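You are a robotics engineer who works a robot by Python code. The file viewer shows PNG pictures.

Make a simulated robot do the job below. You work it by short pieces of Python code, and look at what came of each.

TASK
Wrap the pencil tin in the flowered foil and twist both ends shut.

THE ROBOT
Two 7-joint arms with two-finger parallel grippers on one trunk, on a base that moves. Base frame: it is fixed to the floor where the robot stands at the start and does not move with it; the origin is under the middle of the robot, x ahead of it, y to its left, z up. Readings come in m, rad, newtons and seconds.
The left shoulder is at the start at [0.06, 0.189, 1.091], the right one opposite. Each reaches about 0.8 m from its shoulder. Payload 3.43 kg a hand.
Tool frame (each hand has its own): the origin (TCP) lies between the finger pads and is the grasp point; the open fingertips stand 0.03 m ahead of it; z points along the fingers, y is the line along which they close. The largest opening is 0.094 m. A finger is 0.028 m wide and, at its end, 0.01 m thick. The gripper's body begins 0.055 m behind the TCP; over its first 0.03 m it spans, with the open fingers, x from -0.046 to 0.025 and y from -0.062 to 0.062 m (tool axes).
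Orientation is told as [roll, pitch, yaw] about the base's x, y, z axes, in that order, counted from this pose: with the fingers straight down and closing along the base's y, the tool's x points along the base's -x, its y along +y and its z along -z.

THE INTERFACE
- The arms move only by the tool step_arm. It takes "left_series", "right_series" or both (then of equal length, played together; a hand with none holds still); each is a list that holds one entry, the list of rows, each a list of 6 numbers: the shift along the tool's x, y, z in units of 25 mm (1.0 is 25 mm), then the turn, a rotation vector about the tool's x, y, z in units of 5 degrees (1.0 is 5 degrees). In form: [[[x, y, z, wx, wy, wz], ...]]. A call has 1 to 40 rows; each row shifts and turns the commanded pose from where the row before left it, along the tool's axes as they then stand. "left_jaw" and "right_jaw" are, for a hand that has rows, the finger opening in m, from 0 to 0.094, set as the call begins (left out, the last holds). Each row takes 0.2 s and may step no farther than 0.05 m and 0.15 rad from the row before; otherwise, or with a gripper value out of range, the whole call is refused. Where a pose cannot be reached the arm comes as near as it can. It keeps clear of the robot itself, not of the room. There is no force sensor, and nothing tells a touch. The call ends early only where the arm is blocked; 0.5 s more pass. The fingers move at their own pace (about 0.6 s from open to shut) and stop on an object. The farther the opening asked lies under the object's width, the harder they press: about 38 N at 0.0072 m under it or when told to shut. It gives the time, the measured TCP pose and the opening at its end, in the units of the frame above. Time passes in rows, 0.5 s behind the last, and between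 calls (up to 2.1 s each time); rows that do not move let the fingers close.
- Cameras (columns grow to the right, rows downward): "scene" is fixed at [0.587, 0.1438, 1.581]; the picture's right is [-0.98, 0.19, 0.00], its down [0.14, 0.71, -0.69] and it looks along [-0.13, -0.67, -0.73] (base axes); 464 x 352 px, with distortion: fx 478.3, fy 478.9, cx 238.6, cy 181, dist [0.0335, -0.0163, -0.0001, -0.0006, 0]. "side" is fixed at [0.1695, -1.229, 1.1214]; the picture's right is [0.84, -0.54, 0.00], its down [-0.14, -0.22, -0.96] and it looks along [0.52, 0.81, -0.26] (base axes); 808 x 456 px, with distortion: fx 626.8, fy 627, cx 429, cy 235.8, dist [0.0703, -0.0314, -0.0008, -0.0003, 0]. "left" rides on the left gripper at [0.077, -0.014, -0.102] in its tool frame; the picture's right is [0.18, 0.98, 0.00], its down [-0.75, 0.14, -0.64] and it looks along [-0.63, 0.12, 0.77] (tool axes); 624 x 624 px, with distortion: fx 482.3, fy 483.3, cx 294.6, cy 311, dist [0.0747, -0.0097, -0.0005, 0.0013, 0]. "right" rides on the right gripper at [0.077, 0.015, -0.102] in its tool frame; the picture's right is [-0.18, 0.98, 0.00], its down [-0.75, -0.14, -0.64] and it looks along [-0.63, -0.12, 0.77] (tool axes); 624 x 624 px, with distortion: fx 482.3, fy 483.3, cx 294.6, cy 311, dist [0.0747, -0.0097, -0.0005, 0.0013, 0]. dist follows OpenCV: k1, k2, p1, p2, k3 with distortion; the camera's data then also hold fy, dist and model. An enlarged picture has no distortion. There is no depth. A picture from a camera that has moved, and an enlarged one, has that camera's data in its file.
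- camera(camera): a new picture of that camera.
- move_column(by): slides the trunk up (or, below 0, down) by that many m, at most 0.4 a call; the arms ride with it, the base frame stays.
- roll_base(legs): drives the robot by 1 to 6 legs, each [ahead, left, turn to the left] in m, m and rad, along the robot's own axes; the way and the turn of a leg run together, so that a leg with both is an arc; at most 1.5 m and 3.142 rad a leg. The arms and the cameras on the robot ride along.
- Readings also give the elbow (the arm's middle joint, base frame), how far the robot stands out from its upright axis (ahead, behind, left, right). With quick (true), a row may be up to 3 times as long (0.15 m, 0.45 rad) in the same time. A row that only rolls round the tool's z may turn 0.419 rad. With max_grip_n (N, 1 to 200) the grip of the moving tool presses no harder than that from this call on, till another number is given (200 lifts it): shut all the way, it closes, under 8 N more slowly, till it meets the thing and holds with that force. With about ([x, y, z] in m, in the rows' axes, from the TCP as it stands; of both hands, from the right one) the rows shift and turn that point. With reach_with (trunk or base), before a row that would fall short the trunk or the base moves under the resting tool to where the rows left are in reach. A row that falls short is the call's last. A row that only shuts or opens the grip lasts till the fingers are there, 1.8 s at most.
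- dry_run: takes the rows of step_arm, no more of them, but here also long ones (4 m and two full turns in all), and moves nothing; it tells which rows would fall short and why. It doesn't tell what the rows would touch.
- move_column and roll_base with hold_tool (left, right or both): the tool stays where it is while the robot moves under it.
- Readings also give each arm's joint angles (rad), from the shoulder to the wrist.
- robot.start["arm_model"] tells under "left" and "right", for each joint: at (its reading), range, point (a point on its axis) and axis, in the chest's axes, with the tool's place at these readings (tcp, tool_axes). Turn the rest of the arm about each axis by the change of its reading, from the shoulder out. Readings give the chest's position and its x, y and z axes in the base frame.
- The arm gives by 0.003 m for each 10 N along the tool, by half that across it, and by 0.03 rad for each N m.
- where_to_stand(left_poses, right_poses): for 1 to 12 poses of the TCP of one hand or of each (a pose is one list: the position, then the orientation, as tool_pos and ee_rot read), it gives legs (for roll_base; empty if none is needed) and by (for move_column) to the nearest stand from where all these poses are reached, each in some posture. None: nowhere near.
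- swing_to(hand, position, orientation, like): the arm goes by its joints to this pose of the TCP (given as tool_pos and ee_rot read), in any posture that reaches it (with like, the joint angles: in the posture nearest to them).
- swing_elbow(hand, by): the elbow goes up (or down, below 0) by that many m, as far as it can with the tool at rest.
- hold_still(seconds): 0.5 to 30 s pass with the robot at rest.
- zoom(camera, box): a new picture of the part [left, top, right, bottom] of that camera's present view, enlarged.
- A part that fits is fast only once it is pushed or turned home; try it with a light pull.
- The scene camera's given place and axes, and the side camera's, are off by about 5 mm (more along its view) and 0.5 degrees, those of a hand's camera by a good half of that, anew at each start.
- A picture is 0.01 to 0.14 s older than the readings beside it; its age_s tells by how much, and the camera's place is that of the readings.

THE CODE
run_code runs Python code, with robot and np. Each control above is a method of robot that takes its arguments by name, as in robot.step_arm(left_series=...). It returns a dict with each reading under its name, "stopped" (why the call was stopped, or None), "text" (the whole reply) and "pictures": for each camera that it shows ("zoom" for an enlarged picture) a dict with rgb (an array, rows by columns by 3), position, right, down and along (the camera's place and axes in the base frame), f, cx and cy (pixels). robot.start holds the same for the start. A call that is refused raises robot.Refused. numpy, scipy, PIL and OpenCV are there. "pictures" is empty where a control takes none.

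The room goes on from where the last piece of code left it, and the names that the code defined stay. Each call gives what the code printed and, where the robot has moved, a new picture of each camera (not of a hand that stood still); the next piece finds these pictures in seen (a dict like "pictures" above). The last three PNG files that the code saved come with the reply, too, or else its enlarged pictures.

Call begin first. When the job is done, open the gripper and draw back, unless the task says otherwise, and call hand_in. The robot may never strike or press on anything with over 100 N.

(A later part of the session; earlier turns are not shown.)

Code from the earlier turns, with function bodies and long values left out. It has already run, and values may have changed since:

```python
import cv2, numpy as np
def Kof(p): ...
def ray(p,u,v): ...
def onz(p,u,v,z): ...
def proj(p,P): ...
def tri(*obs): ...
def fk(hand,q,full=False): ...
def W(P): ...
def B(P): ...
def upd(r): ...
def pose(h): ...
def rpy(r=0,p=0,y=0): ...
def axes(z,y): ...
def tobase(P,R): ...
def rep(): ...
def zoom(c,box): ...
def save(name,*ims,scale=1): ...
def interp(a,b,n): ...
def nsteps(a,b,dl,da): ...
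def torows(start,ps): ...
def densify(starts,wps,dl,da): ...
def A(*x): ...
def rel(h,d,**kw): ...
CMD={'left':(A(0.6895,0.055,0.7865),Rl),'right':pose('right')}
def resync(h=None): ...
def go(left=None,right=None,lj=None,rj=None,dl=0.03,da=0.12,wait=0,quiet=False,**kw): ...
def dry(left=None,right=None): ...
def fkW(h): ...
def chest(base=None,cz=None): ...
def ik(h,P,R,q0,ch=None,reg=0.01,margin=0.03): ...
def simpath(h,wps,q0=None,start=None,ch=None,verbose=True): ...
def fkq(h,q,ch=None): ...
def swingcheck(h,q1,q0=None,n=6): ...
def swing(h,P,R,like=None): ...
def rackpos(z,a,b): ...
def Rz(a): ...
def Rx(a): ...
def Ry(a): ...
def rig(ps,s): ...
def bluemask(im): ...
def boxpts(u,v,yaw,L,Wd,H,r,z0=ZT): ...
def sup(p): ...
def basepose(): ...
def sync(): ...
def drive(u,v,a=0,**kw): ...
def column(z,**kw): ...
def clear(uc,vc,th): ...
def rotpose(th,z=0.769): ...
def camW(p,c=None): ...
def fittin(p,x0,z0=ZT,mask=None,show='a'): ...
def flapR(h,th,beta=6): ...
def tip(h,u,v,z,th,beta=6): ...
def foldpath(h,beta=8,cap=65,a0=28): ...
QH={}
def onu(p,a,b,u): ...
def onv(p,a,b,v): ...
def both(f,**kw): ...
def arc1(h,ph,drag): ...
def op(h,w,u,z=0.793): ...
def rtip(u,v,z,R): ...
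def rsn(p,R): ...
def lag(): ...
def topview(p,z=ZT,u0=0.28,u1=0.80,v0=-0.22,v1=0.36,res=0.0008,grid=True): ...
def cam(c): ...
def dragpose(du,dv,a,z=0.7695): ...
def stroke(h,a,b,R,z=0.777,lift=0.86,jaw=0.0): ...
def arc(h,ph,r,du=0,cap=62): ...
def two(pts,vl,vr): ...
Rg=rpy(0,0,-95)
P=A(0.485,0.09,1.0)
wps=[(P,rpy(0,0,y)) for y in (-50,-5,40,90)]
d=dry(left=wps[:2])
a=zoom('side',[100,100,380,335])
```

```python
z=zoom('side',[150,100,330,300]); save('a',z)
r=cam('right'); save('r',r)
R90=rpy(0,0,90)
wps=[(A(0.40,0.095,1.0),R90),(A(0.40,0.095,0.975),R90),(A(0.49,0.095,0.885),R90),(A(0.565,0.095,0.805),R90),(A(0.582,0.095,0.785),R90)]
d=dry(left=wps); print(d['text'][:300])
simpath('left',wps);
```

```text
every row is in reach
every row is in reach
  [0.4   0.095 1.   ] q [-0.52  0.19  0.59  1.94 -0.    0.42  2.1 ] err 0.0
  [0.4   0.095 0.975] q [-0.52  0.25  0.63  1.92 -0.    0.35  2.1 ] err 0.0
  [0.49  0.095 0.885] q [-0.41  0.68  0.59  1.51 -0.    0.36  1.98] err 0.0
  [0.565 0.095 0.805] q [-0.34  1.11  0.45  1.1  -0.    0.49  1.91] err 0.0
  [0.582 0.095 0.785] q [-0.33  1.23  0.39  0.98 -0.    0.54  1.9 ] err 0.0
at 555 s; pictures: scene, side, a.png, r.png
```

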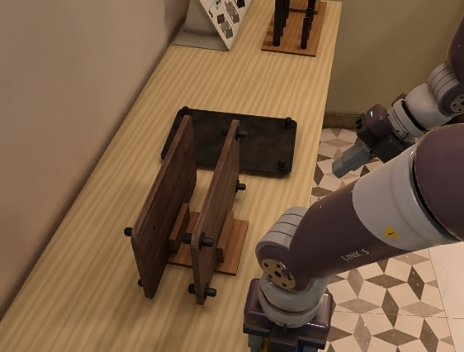

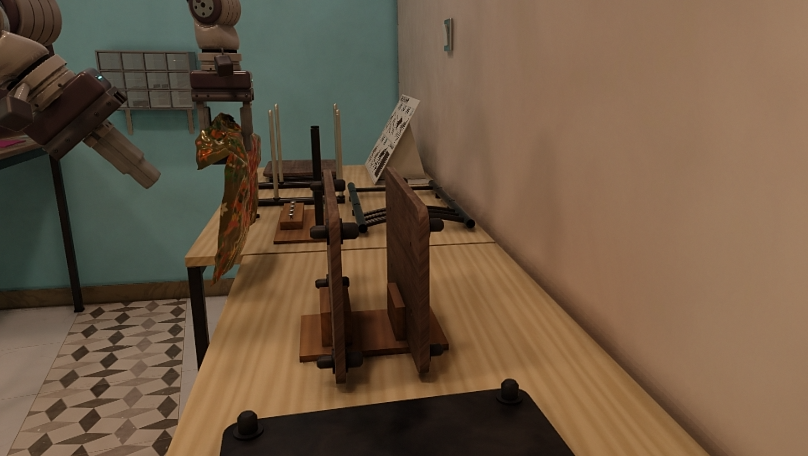

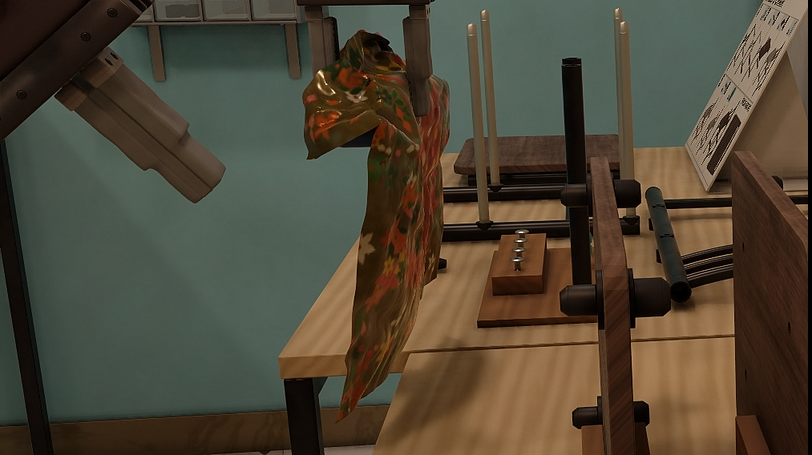

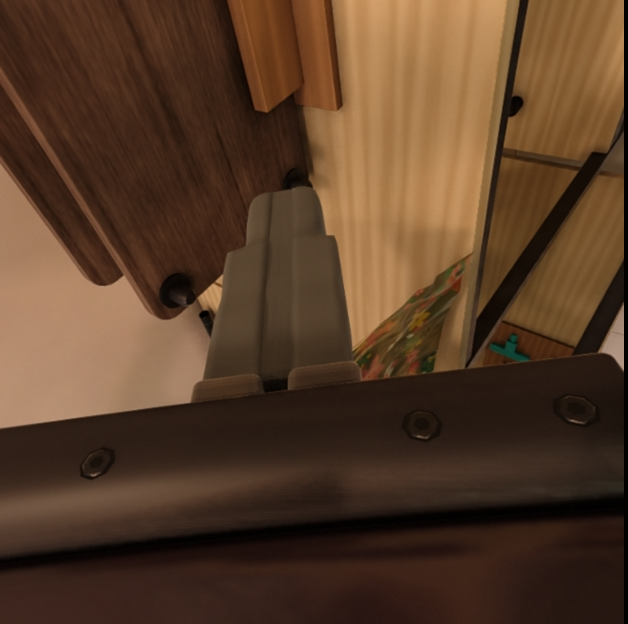

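```python
print(tri((z,337,422),(r,473,253)))
go(left=wps[:2],dl=0.012,wait=5)
save('a',zoom('side',[100,100,380,335]))
```

```text
(array([ 0.457 , -0.0877,  0.788 ]), [0.0031, 0.0031])
left at [0.4    0.0951 0.9752] err [0.  0.1 0.2] ang [-0.1  0.1 -0. ] w 0.0553 q [-0.52  0.25  0.63  1.92  0.01  0.34  2.07]
at 558 s; pictures: scene, left, side, a.png
```

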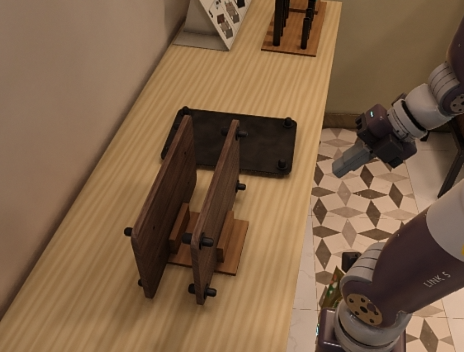

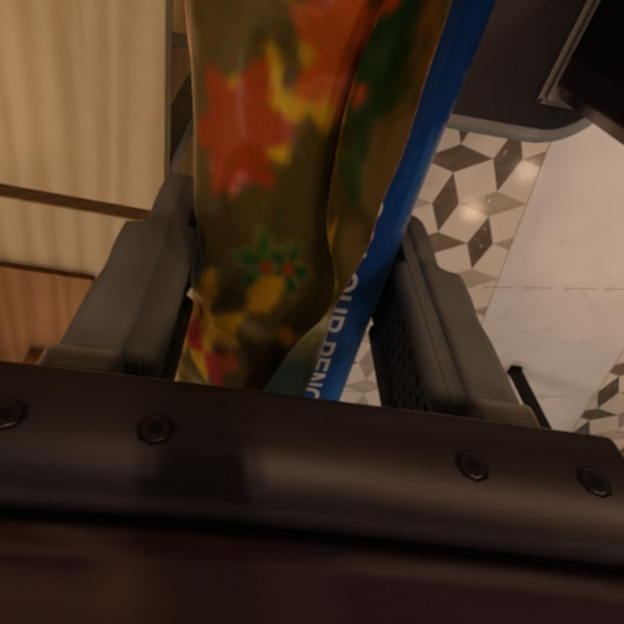

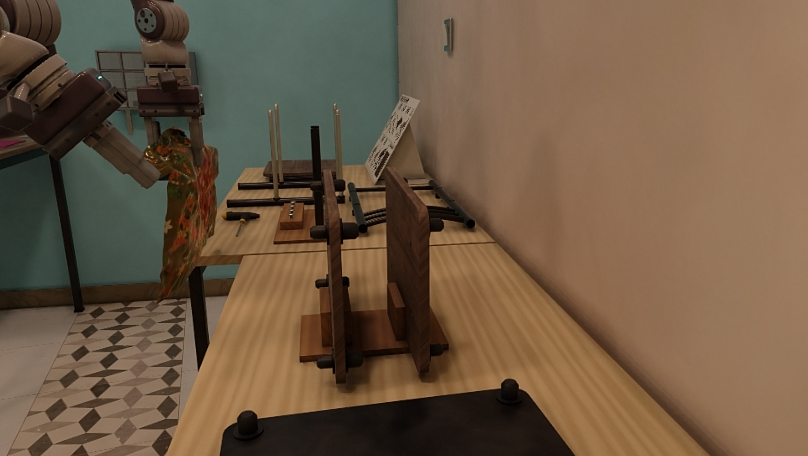

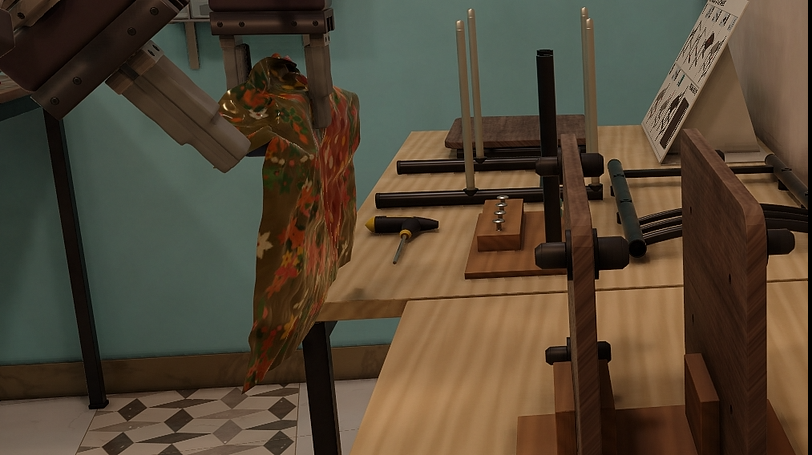

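```python
go(left=[(A(0.425,0.097,0.955),R90),(A(0.50,0.097,0.885),R90)],dl=0.012)
a=zoom('side',[130,170,370,335])
go(left=[(A(0.56,0.097,0.815),R90)],dl=0.012)
b=zoom('side',[130,170,370,335])
save('a',a);save('b',b)
```

```text
left at [0.4983 0.0966 0.885 ] err [-1.7 -0.4  0. ] ang [-0.1  0.1 -0. ] w 0.0553 q [-0.39  0.7   0.58  1.49  0.01  0.38  1.95]
left at [0.5594 0.0979 0.8156] err [-0.6  0.9  0.6] ang [-0.1  0.1 -0. ] w 0.0553 q [-0.34  1.06  0.47  1.15  0.01  0.47  1.9 ]
at 563 s; pictures: scene, left, side, a.png, b.png
```

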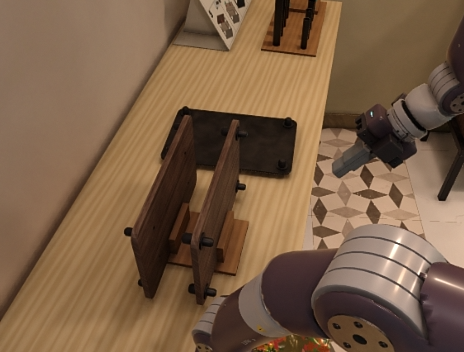

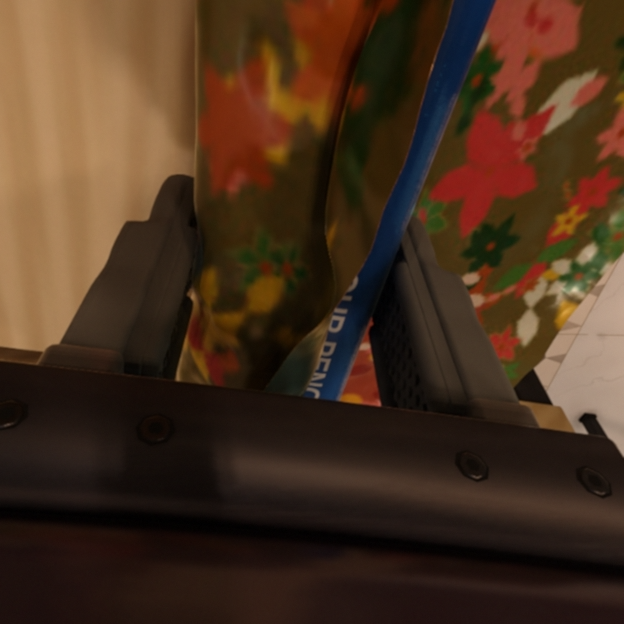

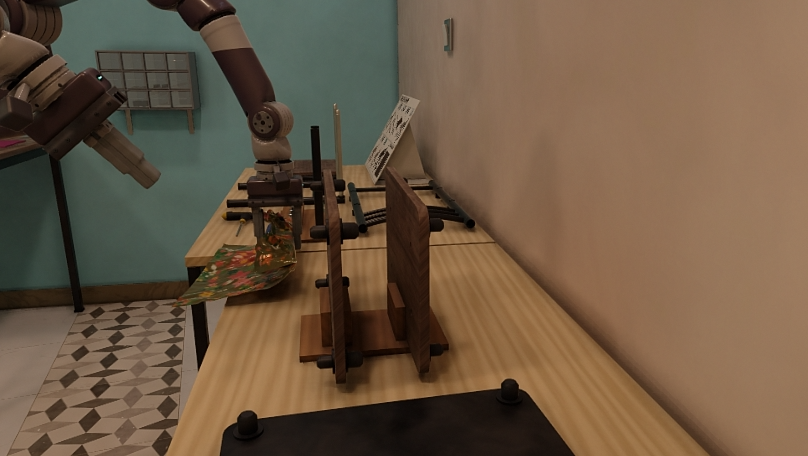

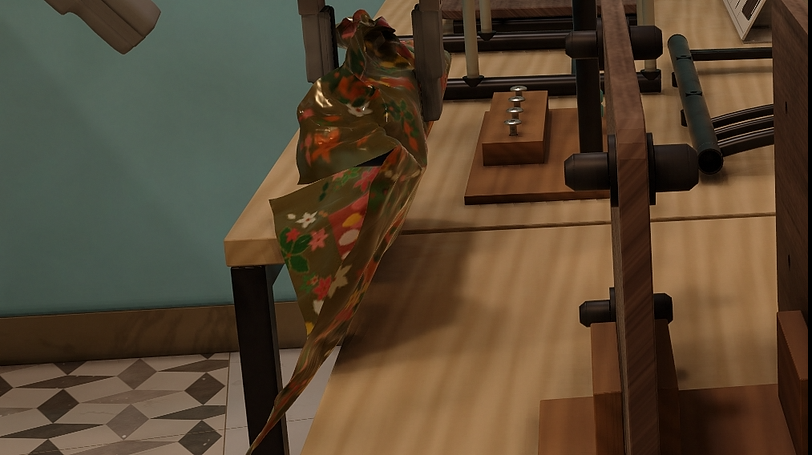

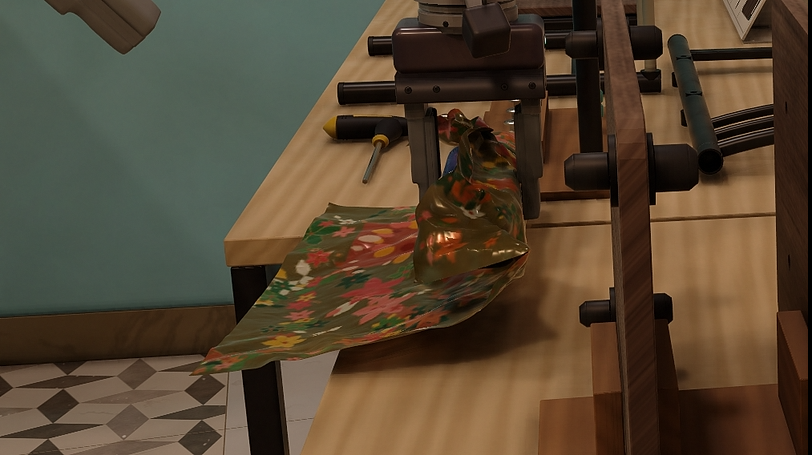

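```python
print(onz(b,331,204,0.746),onv(b,192,374,-0.085))
go(left=[(A(0.565,0.097,0.789),R90)],dl=0.01)
b=zoom('side',[130,200,350,335]); save('b',b)
r=cam('right'); save('r',r)
```

```text
[0.4185 0.2998 0.746 ] [ 0.3949 -0.085   0.7547]
left at [0.564  0.0977 0.7891] err [-1.   0.7  0.1] ang [-0.1  0.1 -0. ] w 0.0553 q [-0.33  1.16  0.44  1.07  0.01  0.47  1.9 ]
at 565 s; pictures: scene, left, side, b.png, r.png
```

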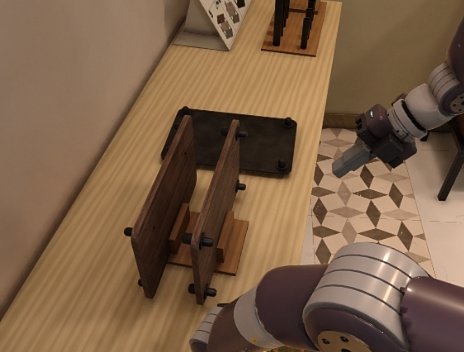

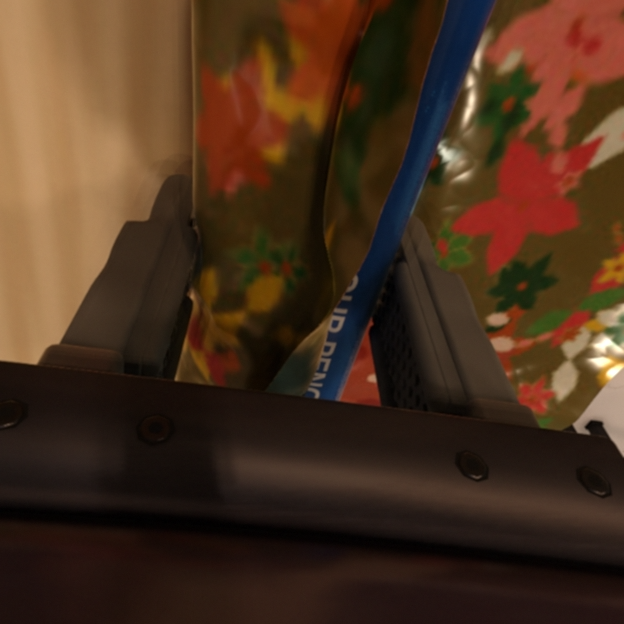

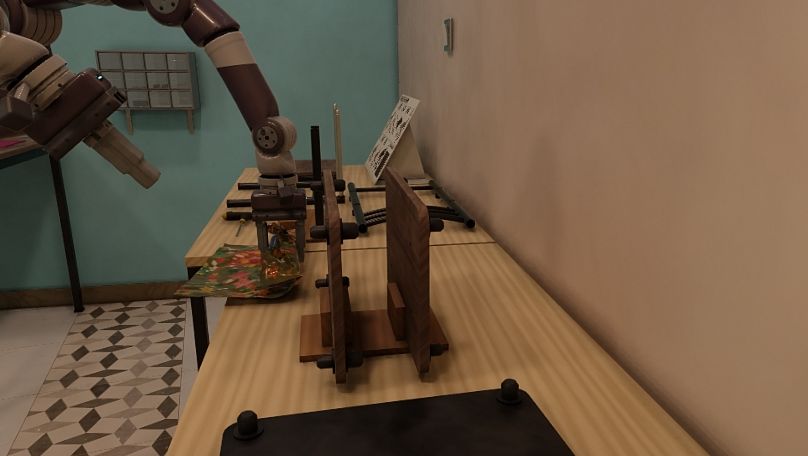

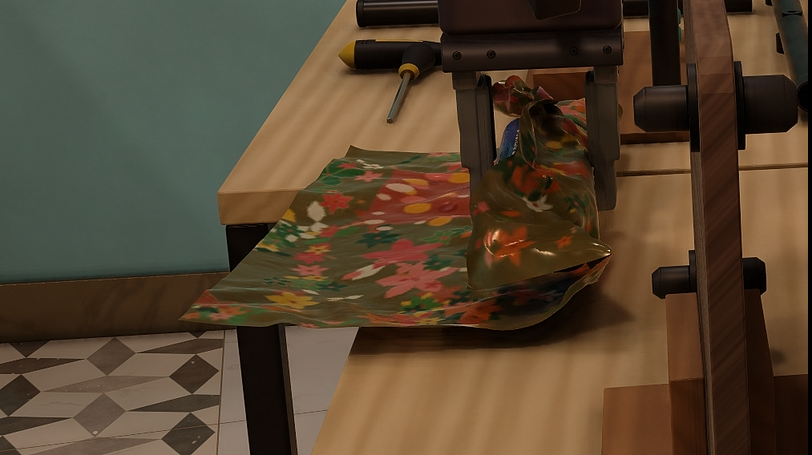

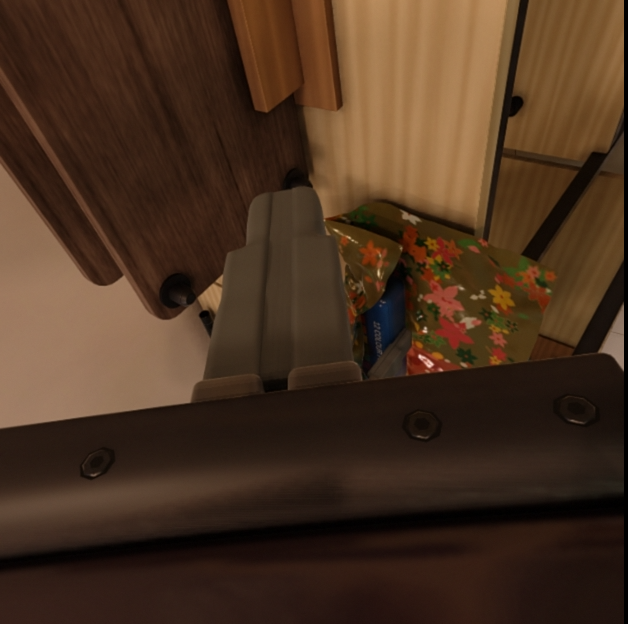

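```python
go(left=[(A(0.566,0.097,0.7825),R90)],dl=0.005,wait=1)
go(left=CMD['left'],lj=0.062,wait=2,quiet=True)
go(left=CMD['left'],lj=0.088,wait=2,quiet=True)
a=zoom('side',[130,200,350,335]); save('a',a)
go(left=[(A(0.566,0.097,0.805),R90)],dl=0.01)
b=zoom('side',[130,200,350,335]); save('b',b)
```

```text
left at [0.5656 0.0984 0.7834] err [-0.4  1.4  0.9] ang [ 0.  0. -0.] w 0.0552 q [-0.33  1.18  0.44  1.06  0.    0.47  1.9 ]
left at [0.564  0.0976 0.8057] err [-2.   0.6  0.7] ang [-0.   0.2  0. ] w 0.0886 q [-0.34  1.1   0.45  1.1   0.    0.48  1.9 ]
at 570 s; pictures: scene, left, side, a.png, b.png
```

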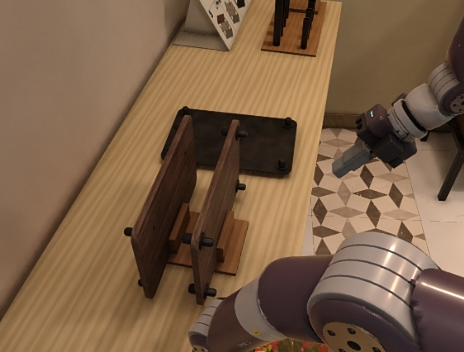

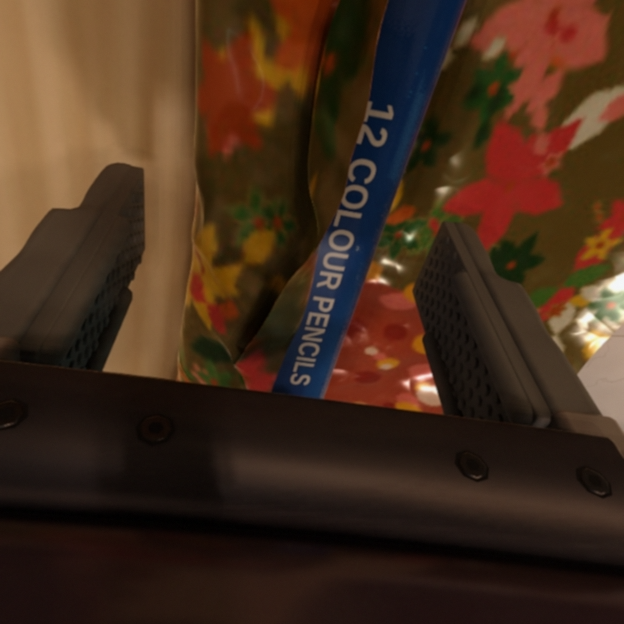

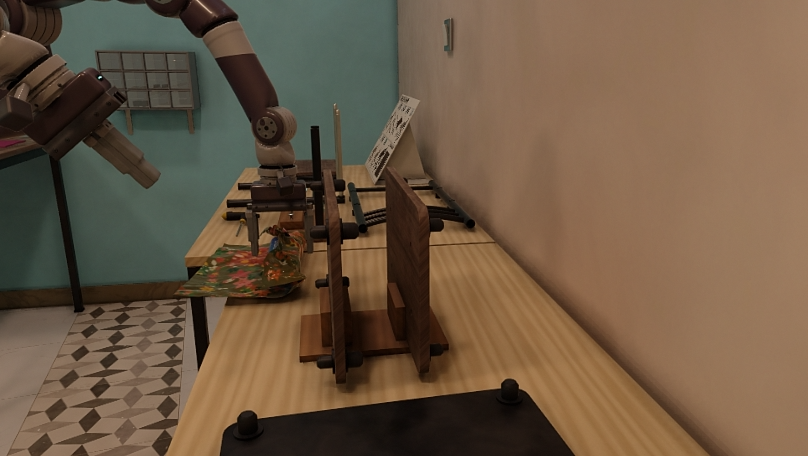

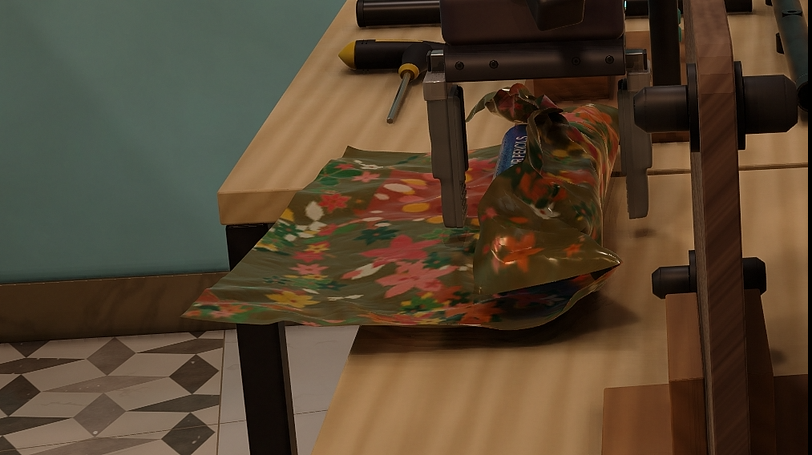

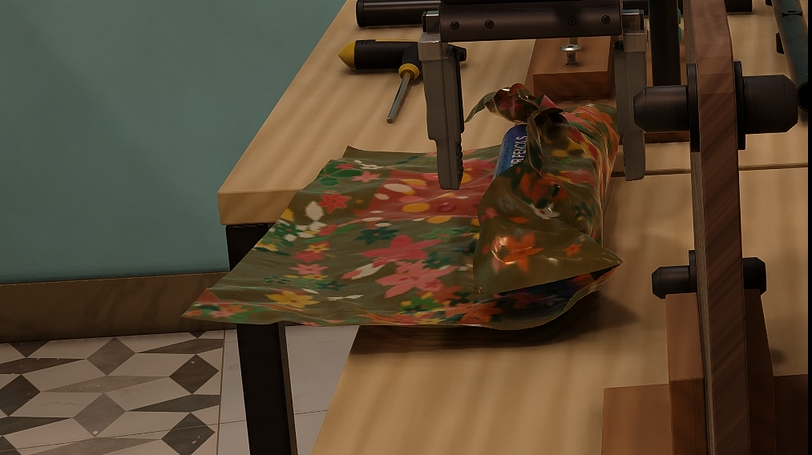

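```python
go(left=[(A(0.56,0.097,0.88),R90),(A(0.49,0.07,0.99),R90)],lj=0.094)
l1=cam('left')
go(left=[(A(0.47,0.10,1.0),rpy(0,0,0)),(A(0.48,0.15,1.0),rpy(0,0,-90))],da=0.14)
l2=cam('left')
save('t1',topview(l1,z=0.748,u0=0.36,u1=0.68),topview(l2,z=0.748,u0=0.36,u1=0.68))
save('l',l1,l2)
```

```text
left at [0.4898 0.0693 0.9903] err [-0.2 -0.7  0.3] ang [0.1 0.1 0. ] w 0.0942 q [-0.46  0.46  0.5   1.6  -0.    0.59  2.03]
left at [0.4804 0.1505 0.9997] err [ 0.4  0.5 -0.3] ang [-0.1  0.2 -0.2] w 0.0942 q [-0.27  0.33  0.55  1.74  0.    0.53 -1.31]
at 577 s; pictures: scene, left, side, t1.png, l.png
```

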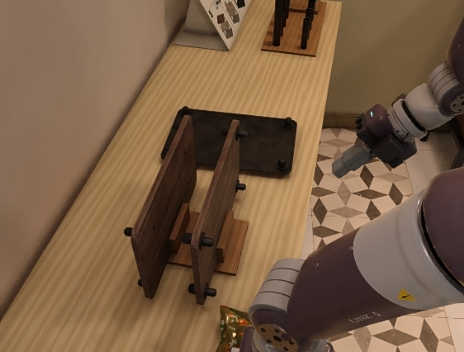

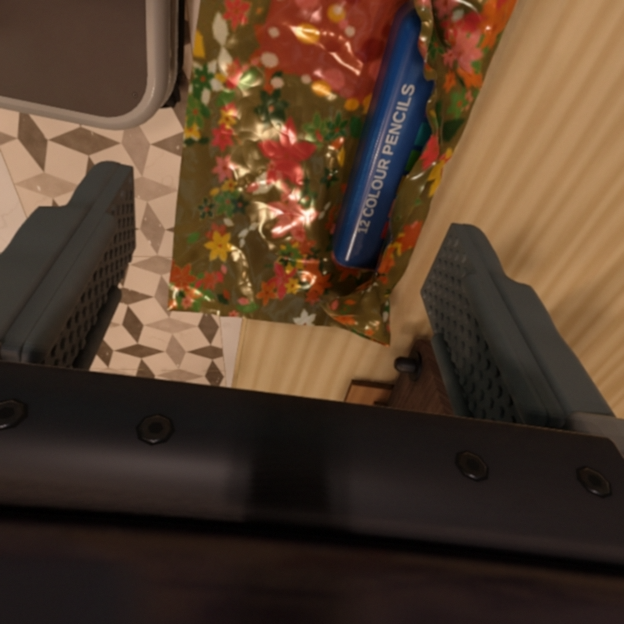

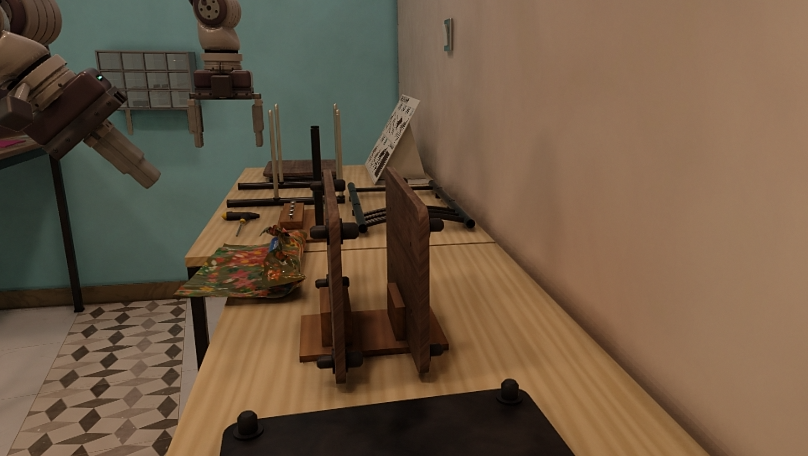

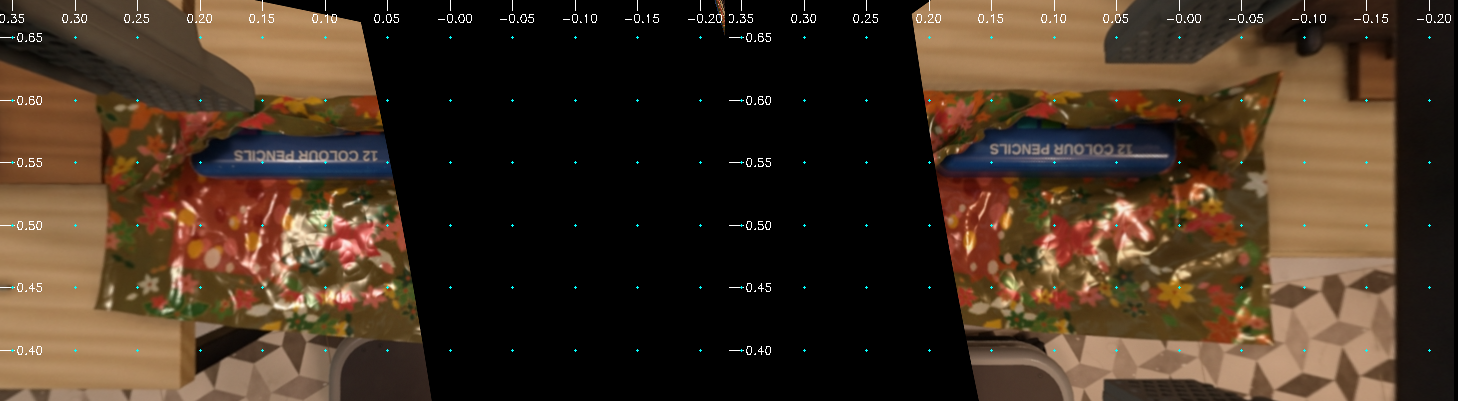

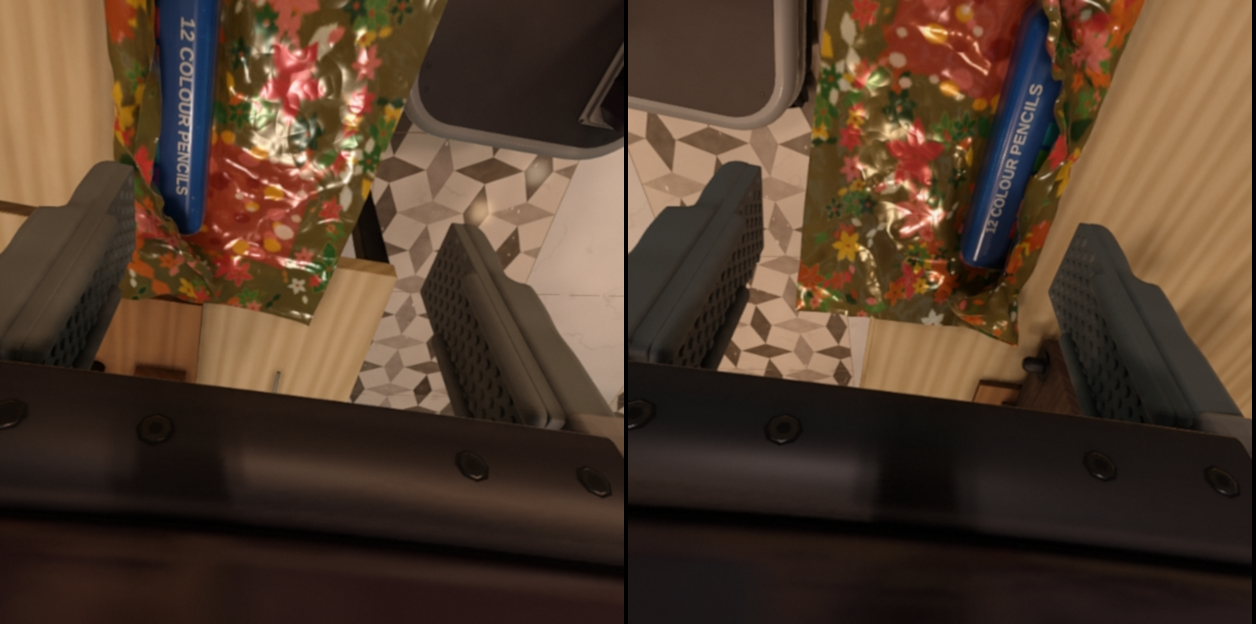

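```python
VG={'left':0.172,'right':0.025}
GU={'left':0.445,'right':0.438}
def tp(h,u,z,th): return tip(h,u,VG[h],z,th,8)
def rear(h,u,z,th,w):
    t=np.radians(th); return tp(h,u+w/2*np.sin(t),z+w/2*np.cos(t),th)
def arc2(h,ph):
    r=0.539-GU[h]-0.002
    t=np.radians(ph); return tp(h,0.537-r*np.cos(t),0.748+r*np.sin(t),min(58,30+ph*0.45))
def plan(h):
    return [tp(h,GU[h]-0.06,0.80,30),tp(h,GU[h]-0.05,0.748,30),tp(h,GU[h],0.751,30)]+[arc2(h,p) for p in (30,60,90)]+[tp(h,0.56,0.838,58),rear(h,0.585,0.832,58,0.045),rear(h,0.612,0.797,58,0.045)]
for bu,cz in ((0.0,1.24),(0.02,1.24)):
    ch=chest((bu,0.098,0),cz)
    for h in ('left','right'):
        H=tip(h,0.44,VG[h]+(0.03 if h=='left' else -0.03),0.94,45,8)
        q,e=ik(h,H[0],H[1],QH[h],ch=ch); print(bu,cz,h,q,e)
        simpath(h,plan(h),q0=q,start=H,ch=ch)
```

```text
0.0 1.24 left [-0.2408  0.6436  0.6667  2.0875  0.0374 -1.05   -1.4204] 2.5614173676772876e-05
  [0.359 0.176 0.815] q [-0.59  1.3   0.88  1.53  0.37 -1.57 -1.27] err 0.0
  [0.369 0.176 0.763] q [-0.55  1.5   0.8   1.32  0.34 -1.51 -1.31] err 0.0
  [0.419 0.176 0.766] q [-0.42  1.48  0.73  1.29  0.23 -1.4  -1.4 ] err 0.0
  [0.436 0.176 0.814] q [-0.35  1.16  0.71  1.56  0.13 -1.1  -1.39] err 0.0
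  [0.475 0.176 0.853] q [-0.27  1.    0.56  1.63  0.01 -0.63 -1.36] err 0.0001
  [0.521 0.176 0.865] q [-0.23  1.02  0.47  1.53 -0.03 -0.45 -1.35] err 0.0
  [0.544 0.176 0.863] q [-0.22  1.07  0.42  1.45 -0.06 -0.38 -1.33] err 0.0
  [0.588 0.176 0.869] q [-0.19  1.15  0.33  1.32 -0.15 -0.23 -1.26] err 0.0001
  [0.615 0.176 0.834] q [-0.18  1.35  0.24  1.13 -0.26 -0.15 -1.15] err 0.0002
0.0 1.24 right [-0.2361  0.6769  0.6172  2.1188  0.0316 -1.0657 -1.4188] 4.079725173893915e-06
  [0.352 0.021 0.815] q [-0.61  1.33  0.84  1.57  0.39 -1.6  -1.24] err 0.0
  [0.362 0.021 0.763] q [-0.57  1.53  0.77  1.37  0.36 -1.53 -1.29] err 0.0
  [0.412 0.021 0.766] q [-0.43  1.5   0.7   1.34  0.24 -1.43 -1.38] err 0.0
  [0.43  0.021 0.818] q [-0.35  1.17  0.67  1.61  0.13 -1.14 -1.38] err 0.0001
  [0.471 0.021 0.859] q [-0.27  1.    0.52  1.69  0.01 -0.65 -1.36] err 0.0001
  [0.521 0.021 0.872] q [-0.23  1.03  0.42  1.58 -0.04 -0.46 -1.34] err 0.0
  [0.544 0.021 0.863] q [-0.21  1.1   0.38  1.49 -0.07 -0.39 -1.33] err 0.0
  [0.588 0.021 0.869] q [-0.19  1.17  0.29  1.35 -0.16 -0.24 -1.26] err 0.0001
  [0.615 0.021 0.834] q [-0.18  1.37  0.2   1.16 -0.27 -0.16 -1.15] err 0.0002
0.02 1.24 left [-0.2642  0.6309  0.7047  2.1287  0.0548 -1.116  -1.4094] 4.6658209071413164e-06
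  [0.359 0.176 0.815] q [-0.67  1.3   0.92  1.53  0.44 -1.59 -1.21] err 0.0
  [0.369 0.176 0.763] q [-0.63  1.5   0.84  1.32  0.4  -1.53 -1.26] err 0.0
  [0.419 0.176 0.766] q [-0.47  1.47  0.78  1.3   0.27 -1.45 -1.37] err 0.0
  [0.436 0.176 0.814] q [-0.38  1.15  0.76  1.58  0.15 -1.16 -1.37] err 0.0001
  [0.475 0.176 0.853] q [-0.28  0.97  0.61  1.67  0.03 -0.69 -1.36] err 0.0001
  [0.521 0.176 0.865] q [-0.24  0.99  0.51  1.58 -0.02 -0.51 -1.35] err 0.0
  [0.544 0.176 0.863] q [-0.23  1.03  0.47  1.51 -0.04 -0.44 -1.34] err 0.0
  [0.588 0.176 0.869] q [-0.2   1.1   0.38  1.38 -0.1  -0.3  -1.3 ] err 0.0
  [0.615 0.176 0.834] q [-0.19  1.28  0.31  1.2  -0.16 -0.22 -1.25] err 0.0
0.02 1.24 right [-0.2591  0.6657  0.6553  2.1598  0.0487 -1.1331 -1.408 ] 3.676160510214404e-06
  [0.352 0.021 0.815] q [-0.7   1.34  0.88  1.57  0.46 -1.62 -1.18] err 0.0
  [0.362 0.021 0.763] q [-0.65  1.53  0.8   1.37  0.42 -1.56 -1.24] err 0.0
  [0.412 0.021 0.766] q [-0.48  1.5   0.74  1.35  0.28 -1.47 -1.35] err 0.0
  [0.43  0.021 0.818] q [-0.38  1.16  0.72  1.63  0.15 -1.19 -1.36] err 0.0001
  [0.471 0.021 0.859] q [-0.28  0.97  0.56  1.73  0.03 -0.71 -1.35] err 0.0001
  [0.521 0.021 0.872] q [-0.24  0.99  0.46  1.63 -0.02 -0.52 -1.35] err 0.0
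  [0.544 0.021 0.863] q [-0.23  1.05  0.42  1.54 -0.04 -0.45 -1.34] err 0.0
  [0.588 0.021 0.869] q [-0.2   1.12  0.34  1.41 -0.11 -0.31 -1.3 ] err 0.0
  [0.615 0.021 0.834] q [-0.19  1.3   0.27  1.23 -0.17 -0.23 -1.24] err 0.0
at 577 s; pictures: none, as the robot has not moved
```

```python
go(left=(A(0.48,0.20,1.0),rpy(0,0,-90)),lj=0.06,quiet=True)
column(1.24); drive(0.01,0.098,0); rep()
HV={};QV={}
for h in ('left','right'):
    HV[h]=tip(h,0.44,VG[h]+(0.03 if h=='left' else -0.03),0.94,45,8)
    QV[h],e=ik(h,HV[h][0],HV[h][1],QH[h]); print(h,QV[h],e); swingcheck(h,QV[h],n=4)
```

```text
chest 1.2403 None
base [0.0103 0.0947 0.    ] None
left P [0.4195 0.234  1.045 ] z [-0.005  0.001 -1.   ] y [ 1.     0.006 -0.005] w 0.0603 q [-0.14  0.31  0.54  1.79  0.    0.51 -1.43]
right P [ 0.3638 -0.2255  1.0464] z [ 0.632  0.141 -0.762] y [-0.769 -0.001 -0.639] w 0.0001 q [ 0.78  0.16  0.73  2.17 -1.08 -0.67 -1.3 ]
base W [0.0103 0.0947] 0.0 chest z 1.2409 out [0.457, 0.258, 0.262, 0.439] stopped None t 580.8
left [-0.2391  0.6368  0.6927  2.1132  0.0351 -1.0962 -1.4186] 1.274441834222966e-06
  tip [0.419 0.236 1.016] cam [0.419 0.336 1.146] wrist [0.42  0.236 1.251] elbow [0.261 0.258 1.471]
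  tip [0.437 0.224 0.971] cam [0.413 0.328 1.095] wrist [0.392 0.232 1.201] elbow [0.28  0.25  1.449]
  tip [0.447 0.214 0.943] cam [0.401 0.323 1.057] wrist [0.357 0.23  1.159] elbow [0.297 0.242 1.425]
  tip [0.447 0.207 0.933] cam [0.382 0.32  1.032] wrist [0.318 0.231 1.127] elbow [0.311 0.233 1.4  ]
  tip [0.44  0.202 0.94 ] cam [0.359 0.319 1.021] wrist [0.275 0.235 1.104] elbow [0.321 0.224 1.373]
right [-0.2654  0.6714  0.6395  2.1414  0.055  -1.1058 -1.4085] 2.006246390672776e-06
  tip [ 0.382 -0.219  1.025] cam [ 0.308 -0.336  1.113] wrist [ 0.233 -0.252  1.204] elbow [ 0.193 -0.213  1.471]
  tip [ 0.424 -0.159  1.01 ] cam [ 0.348 -0.282  1.086] wrist [ 0.269 -0.205  1.179] elbow [ 0.243 -0.191  1.451]
  tip [ 0.447 -0.1    0.989] cam [ 0.369 -0.225  1.06 ] wrist [ 0.289 -0.15   1.155] elbow [ 0.286 -0.149  1.427]
  tip [ 0.451 -0.047  0.964] cam [ 0.372 -0.17   1.038] wrist [ 0.291 -0.092  1.13 ] elbow [ 0.315 -0.092  1.401]
  tip [ 0.44  -0.005  0.94 ] cam [ 0.359 -0.122  1.021] wrist [ 0.275 -0.038  1.105] elbow [ 0.324 -0.025  1.373]
at 581 s; pictures: scene, right, left, side
```

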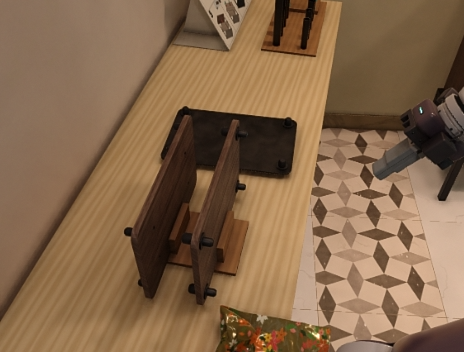

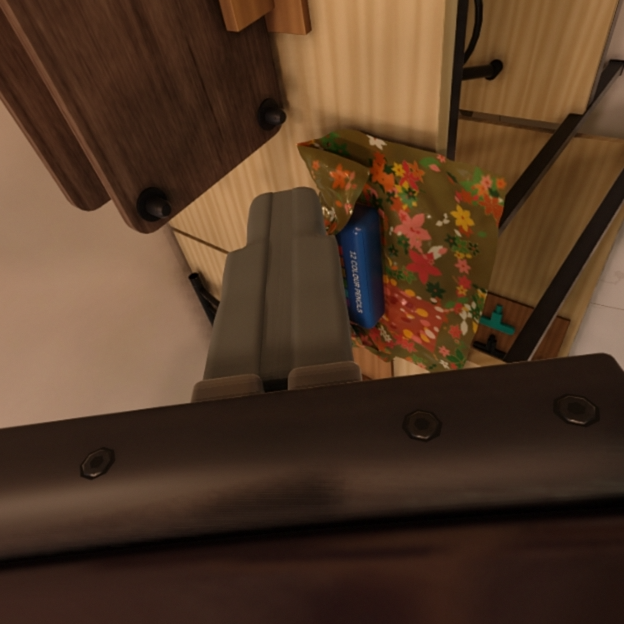

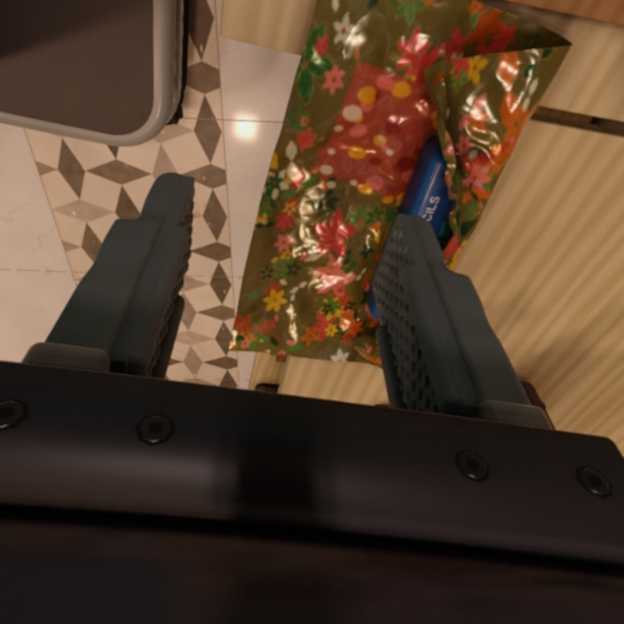

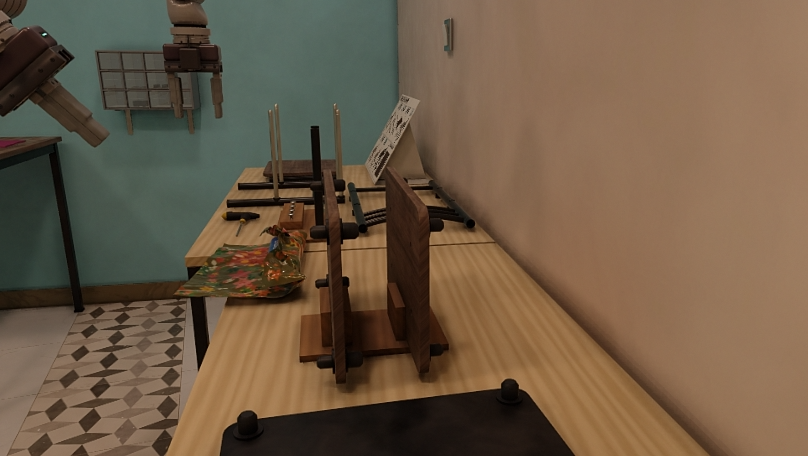

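```python
for h in ('left','right'): swing(h,HV[h][0],HV[h][1],like=QV[h])
L=plan('left'); R_=plan('right')
d=dry(left=L[:3],right=R_[:3]); print(d['text'][:300])
go(left=L[:1],right=R_[:1],lj=0.06,rj=0.06)
go(left=L[1:2],right=R_[1:2],dl=0.015)
a=zoom('side',[110,200,330,335]); save('a',a)
```

```text
left swung; err [-0.8  0.9 -0.6] 0.2 q [-0.24  0.61  0.78  2.04  0.04 -1.09 -1.42] None
right swung; err [0.7 0.1 0.6] 0.2 q [-0.27  0.61  0.85  1.96  0.06 -1.08 -1.41] None
every row is in reach
every row is in reach
STOPPED stopped in row 6 (left hand): the arm was blocked (arm near the other arm); the commanded pose is now the measured one
left at [0.3774 0.1847 0.8523] err [18.1  8.6 37.4] ang [0.  3.8 0.1] w 0.0603 q [-0.48  0.7   1.4   1.42  0.26 -1.36 -1.36]
right at [0.3687 0.0138 0.8529] err [16.5 -7.  38. ] ang [-0.3  3.9 -0.1] w 0.0601 q [-0.56  1.01  0.94  1.77  0.33 -1.52 -1.27]
Traceback (most recent call last):
  File "code127", line 4, in <module>
    go(left=L[:1],right=R_[:1],lj=0.06,rj=0.06)
    ~~^^^^^^^^^^^^^^^^^^^^^^^^^^^^^^^^^^^^^^^^^
  File "code13", line 26, in go
    if bad: raise RuntimeError('move fell short')
            ^^^^^^^^^^^^^^^^^^^^^^^^^^^^^^^^^^^^^
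RuntimeError: move fell short
at 587 s; pictures: scene, right, left, side
```

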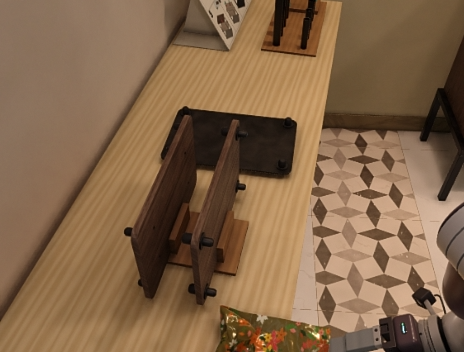

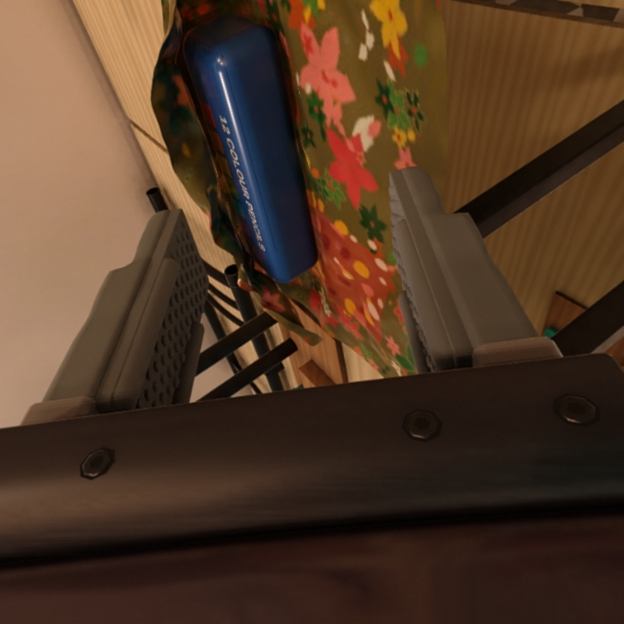

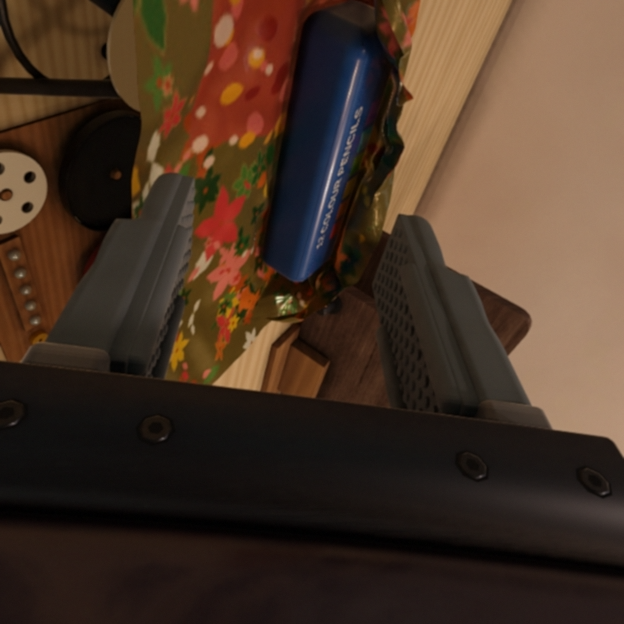

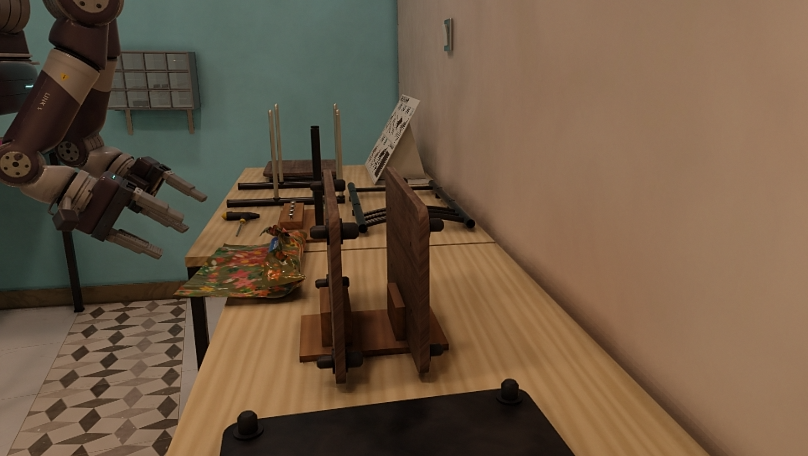

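```python
sync(); rep()
r=robot.hold_still(seconds=0.5); upd(r)
print({k:v for k,v in r.items() if 'elbow' in k})
ch=chest((-0.03,0.098,0),1.24)
for h in ('left','right'):
    simpath(h,plan(h),q0=QV[h],start=HV[h],ch=ch)
```

```text
left P [0.3774 0.1847 0.8523] z [ 0.823 -0.138 -0.55 ] y [0.556 0.    0.831] w 0.0603 q [-0.48  0.7   1.4   1.42  0.26 -1.36 -1.36]
right P [0.3687 0.0138 0.8529] z [ 0.822  0.135 -0.553] y [-0.558 -0.003 -0.83 ] w 0.0601 q [-0.56  1.01  0.94  1.77  0.33 -1.52 -1.27]
base W [0.0105 0.0946] 0.0 chest z 1.2189 out [0.415, 0.258, 0.277, 0.279] stopped stopped in row 6 (left hand): the arm was blocked (arm near the other arm); the commanded pose is now the measured one t 587.3
{'left_elbow': [0.3201, 0.0637, 1.2279], 'right_elbow': [0.2951, -0.07, 1.2139]}
  [0.359 0.176 0.815] q [-0.49  1.3   0.82  1.51  0.29 -1.52 -1.34] err 0.0
  [0.369 0.176 0.763] q [-0.47  1.5   0.75  1.31  0.27 -1.45 -1.37] err 0.0
  [0.419 0.176 0.766] q [-0.37  1.49  0.67  1.26  0.19 -1.33 -1.43] err 0.0
  [0.436 0.176 0.814] q [-0.31  1.18  0.65  1.51  0.1  -1.02 -1.41] err 0.0
  [0.475 0.176 0.853] q [-0.24  1.04  0.5   1.55 -0.01 -0.54 -1.36] err 0.0001
  [0.521 0.176 0.865] q [-0.21  1.08  0.4   1.44 -0.07 -0.36 -1.33] err 0.0
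  [0.544 0.176 0.863] q [-0.2   1.14  0.35  1.36 -0.11 -0.28 -1.3 ] err 0.0
  [0.588 0.176 0.869] q [-0.18  1.25  0.23  1.22 -0.31 -0.14 -1.11] err 0.0001
  [0.615 0.176 0.834] q [-0.17  1.58 -0.12  1.16 -0.76 -0.07 -0.67] err 0.0002
  [0.352 0.021 0.815] q [-0.51  1.33  0.78  1.56  0.3  -1.55 -1.32] err 0.0
  [0.362 0.021 0.763] q [-0.48  1.52  0.71  1.35  0.28 -1.48 -1.35] err 0.0
  [0.412 0.021 0.766] q [-0.38  1.51  0.64  1.31  0.19 -1.36 -1.42] err 0.0
  [0.43  0.021 0.818] q [-0.31  1.19  0.61  1.57  0.1  -1.05 -1.41] err 0.0001
  [0.471 0.021 0.859] q [-0.24  1.04  0.46  1.61 -0.01 -0.56 -1.36] err 0.0001
  [0.521 0.021 0.872] q [-0.21  1.08  0.36  1.49 -0.08 -0.36 -1.32] err 0.0
  [0.544 0.021 0.863] q [-0.2   1.16  0.31  1.39 -0.12 -0.29 -1.29] err 0.0
  [0.588 0.021 0.869] q [-0.18  1.27  0.19  1.25 -0.31 -0.14 -1.11] err 0.0001
  [0.615 0.021 0.834] q [-0.17  1.58 -0.14  1.17 -0.78 -0.07 -0.65] err 0.0001
at 588 s; pictures: scene, side
```

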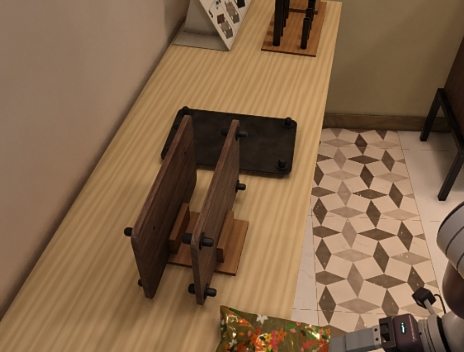

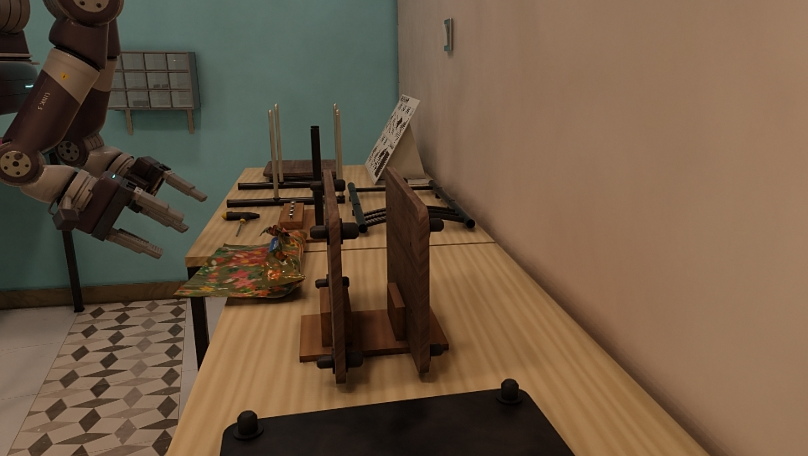

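```python
drive(-0.035,0.098,0); rep()
L=plan('left'); R_=plan('right')
go(left=L[:1],right=R_[:1],lj=0.06,rj=0.06,dl=0.02)
go(left=L[1:2],right=R_[1:2],dl=0.015)
def elb():
    r=robot.hold_still(seconds=0.5); upd(r); print('elbow gap',np.linalg.norm(np.array(r['left_elbow'])-np.array(r['right_elbow'])).round(3))
elb()
a=zoom('side',[110,200,330,335]); save('a',a)
```

```text
base [-0.0354  0.1012 -0.002 ] None
left P [0.3328 0.1885 0.8527] z [ 0.823 -0.138 -0.55 ] y [0.556 0.    0.831] w 0.0603 q [-0.48  0.7   1.4   1.42  0.26 -1.36 -1.36]
right P [0.3229 0.018  0.8536] z [ 0.822  0.134 -0.553] y [-0.558 -0.002 -0.83 ] w 0.0601 q [-0.56  1.    0.94  1.77  0.33 -1.52 -1.27]
base W [-0.0354  0.1012] -0.002 chest z 1.2181 out [0.415, 0.258, 0.277, 0.279] stopped None t 589.4
left at [0.3597 0.1754 0.8153] err [ 0.4 -0.8  0.4] ang [-0.1 -0.2  0.1] w 0.0603 q [-0.49  0.93  1.34  1.18  0.29 -1.35 -1.39]
right at [0.3533 0.0201 0.8161] err [ 1.  -0.8  1.2] ang [ 0.1  0.1 -0.2] w 0.0601 q [-0.5   1.18  0.9   1.56  0.3  -1.52 -1.33]
left at [0.371  0.1742 0.7626] err [ 1.8 -1.9 -0.3] ang [-0.2 -0.1  0.1] w 0.0603 q [-0.46  1.19  1.24  0.98  0.27 -1.31 -1.41]
right at [0.3651 0.0219 0.763 ] err [2.8 1.1 0.1] ang [ 0.1  0.2 -0.3] w 0.0601 q [-0.48  1.38  0.83  1.35  0.28 -1.46 -1.36]
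elbow gap 0.159
at 593 s; pictures: scene, right, left, side, a.png
```

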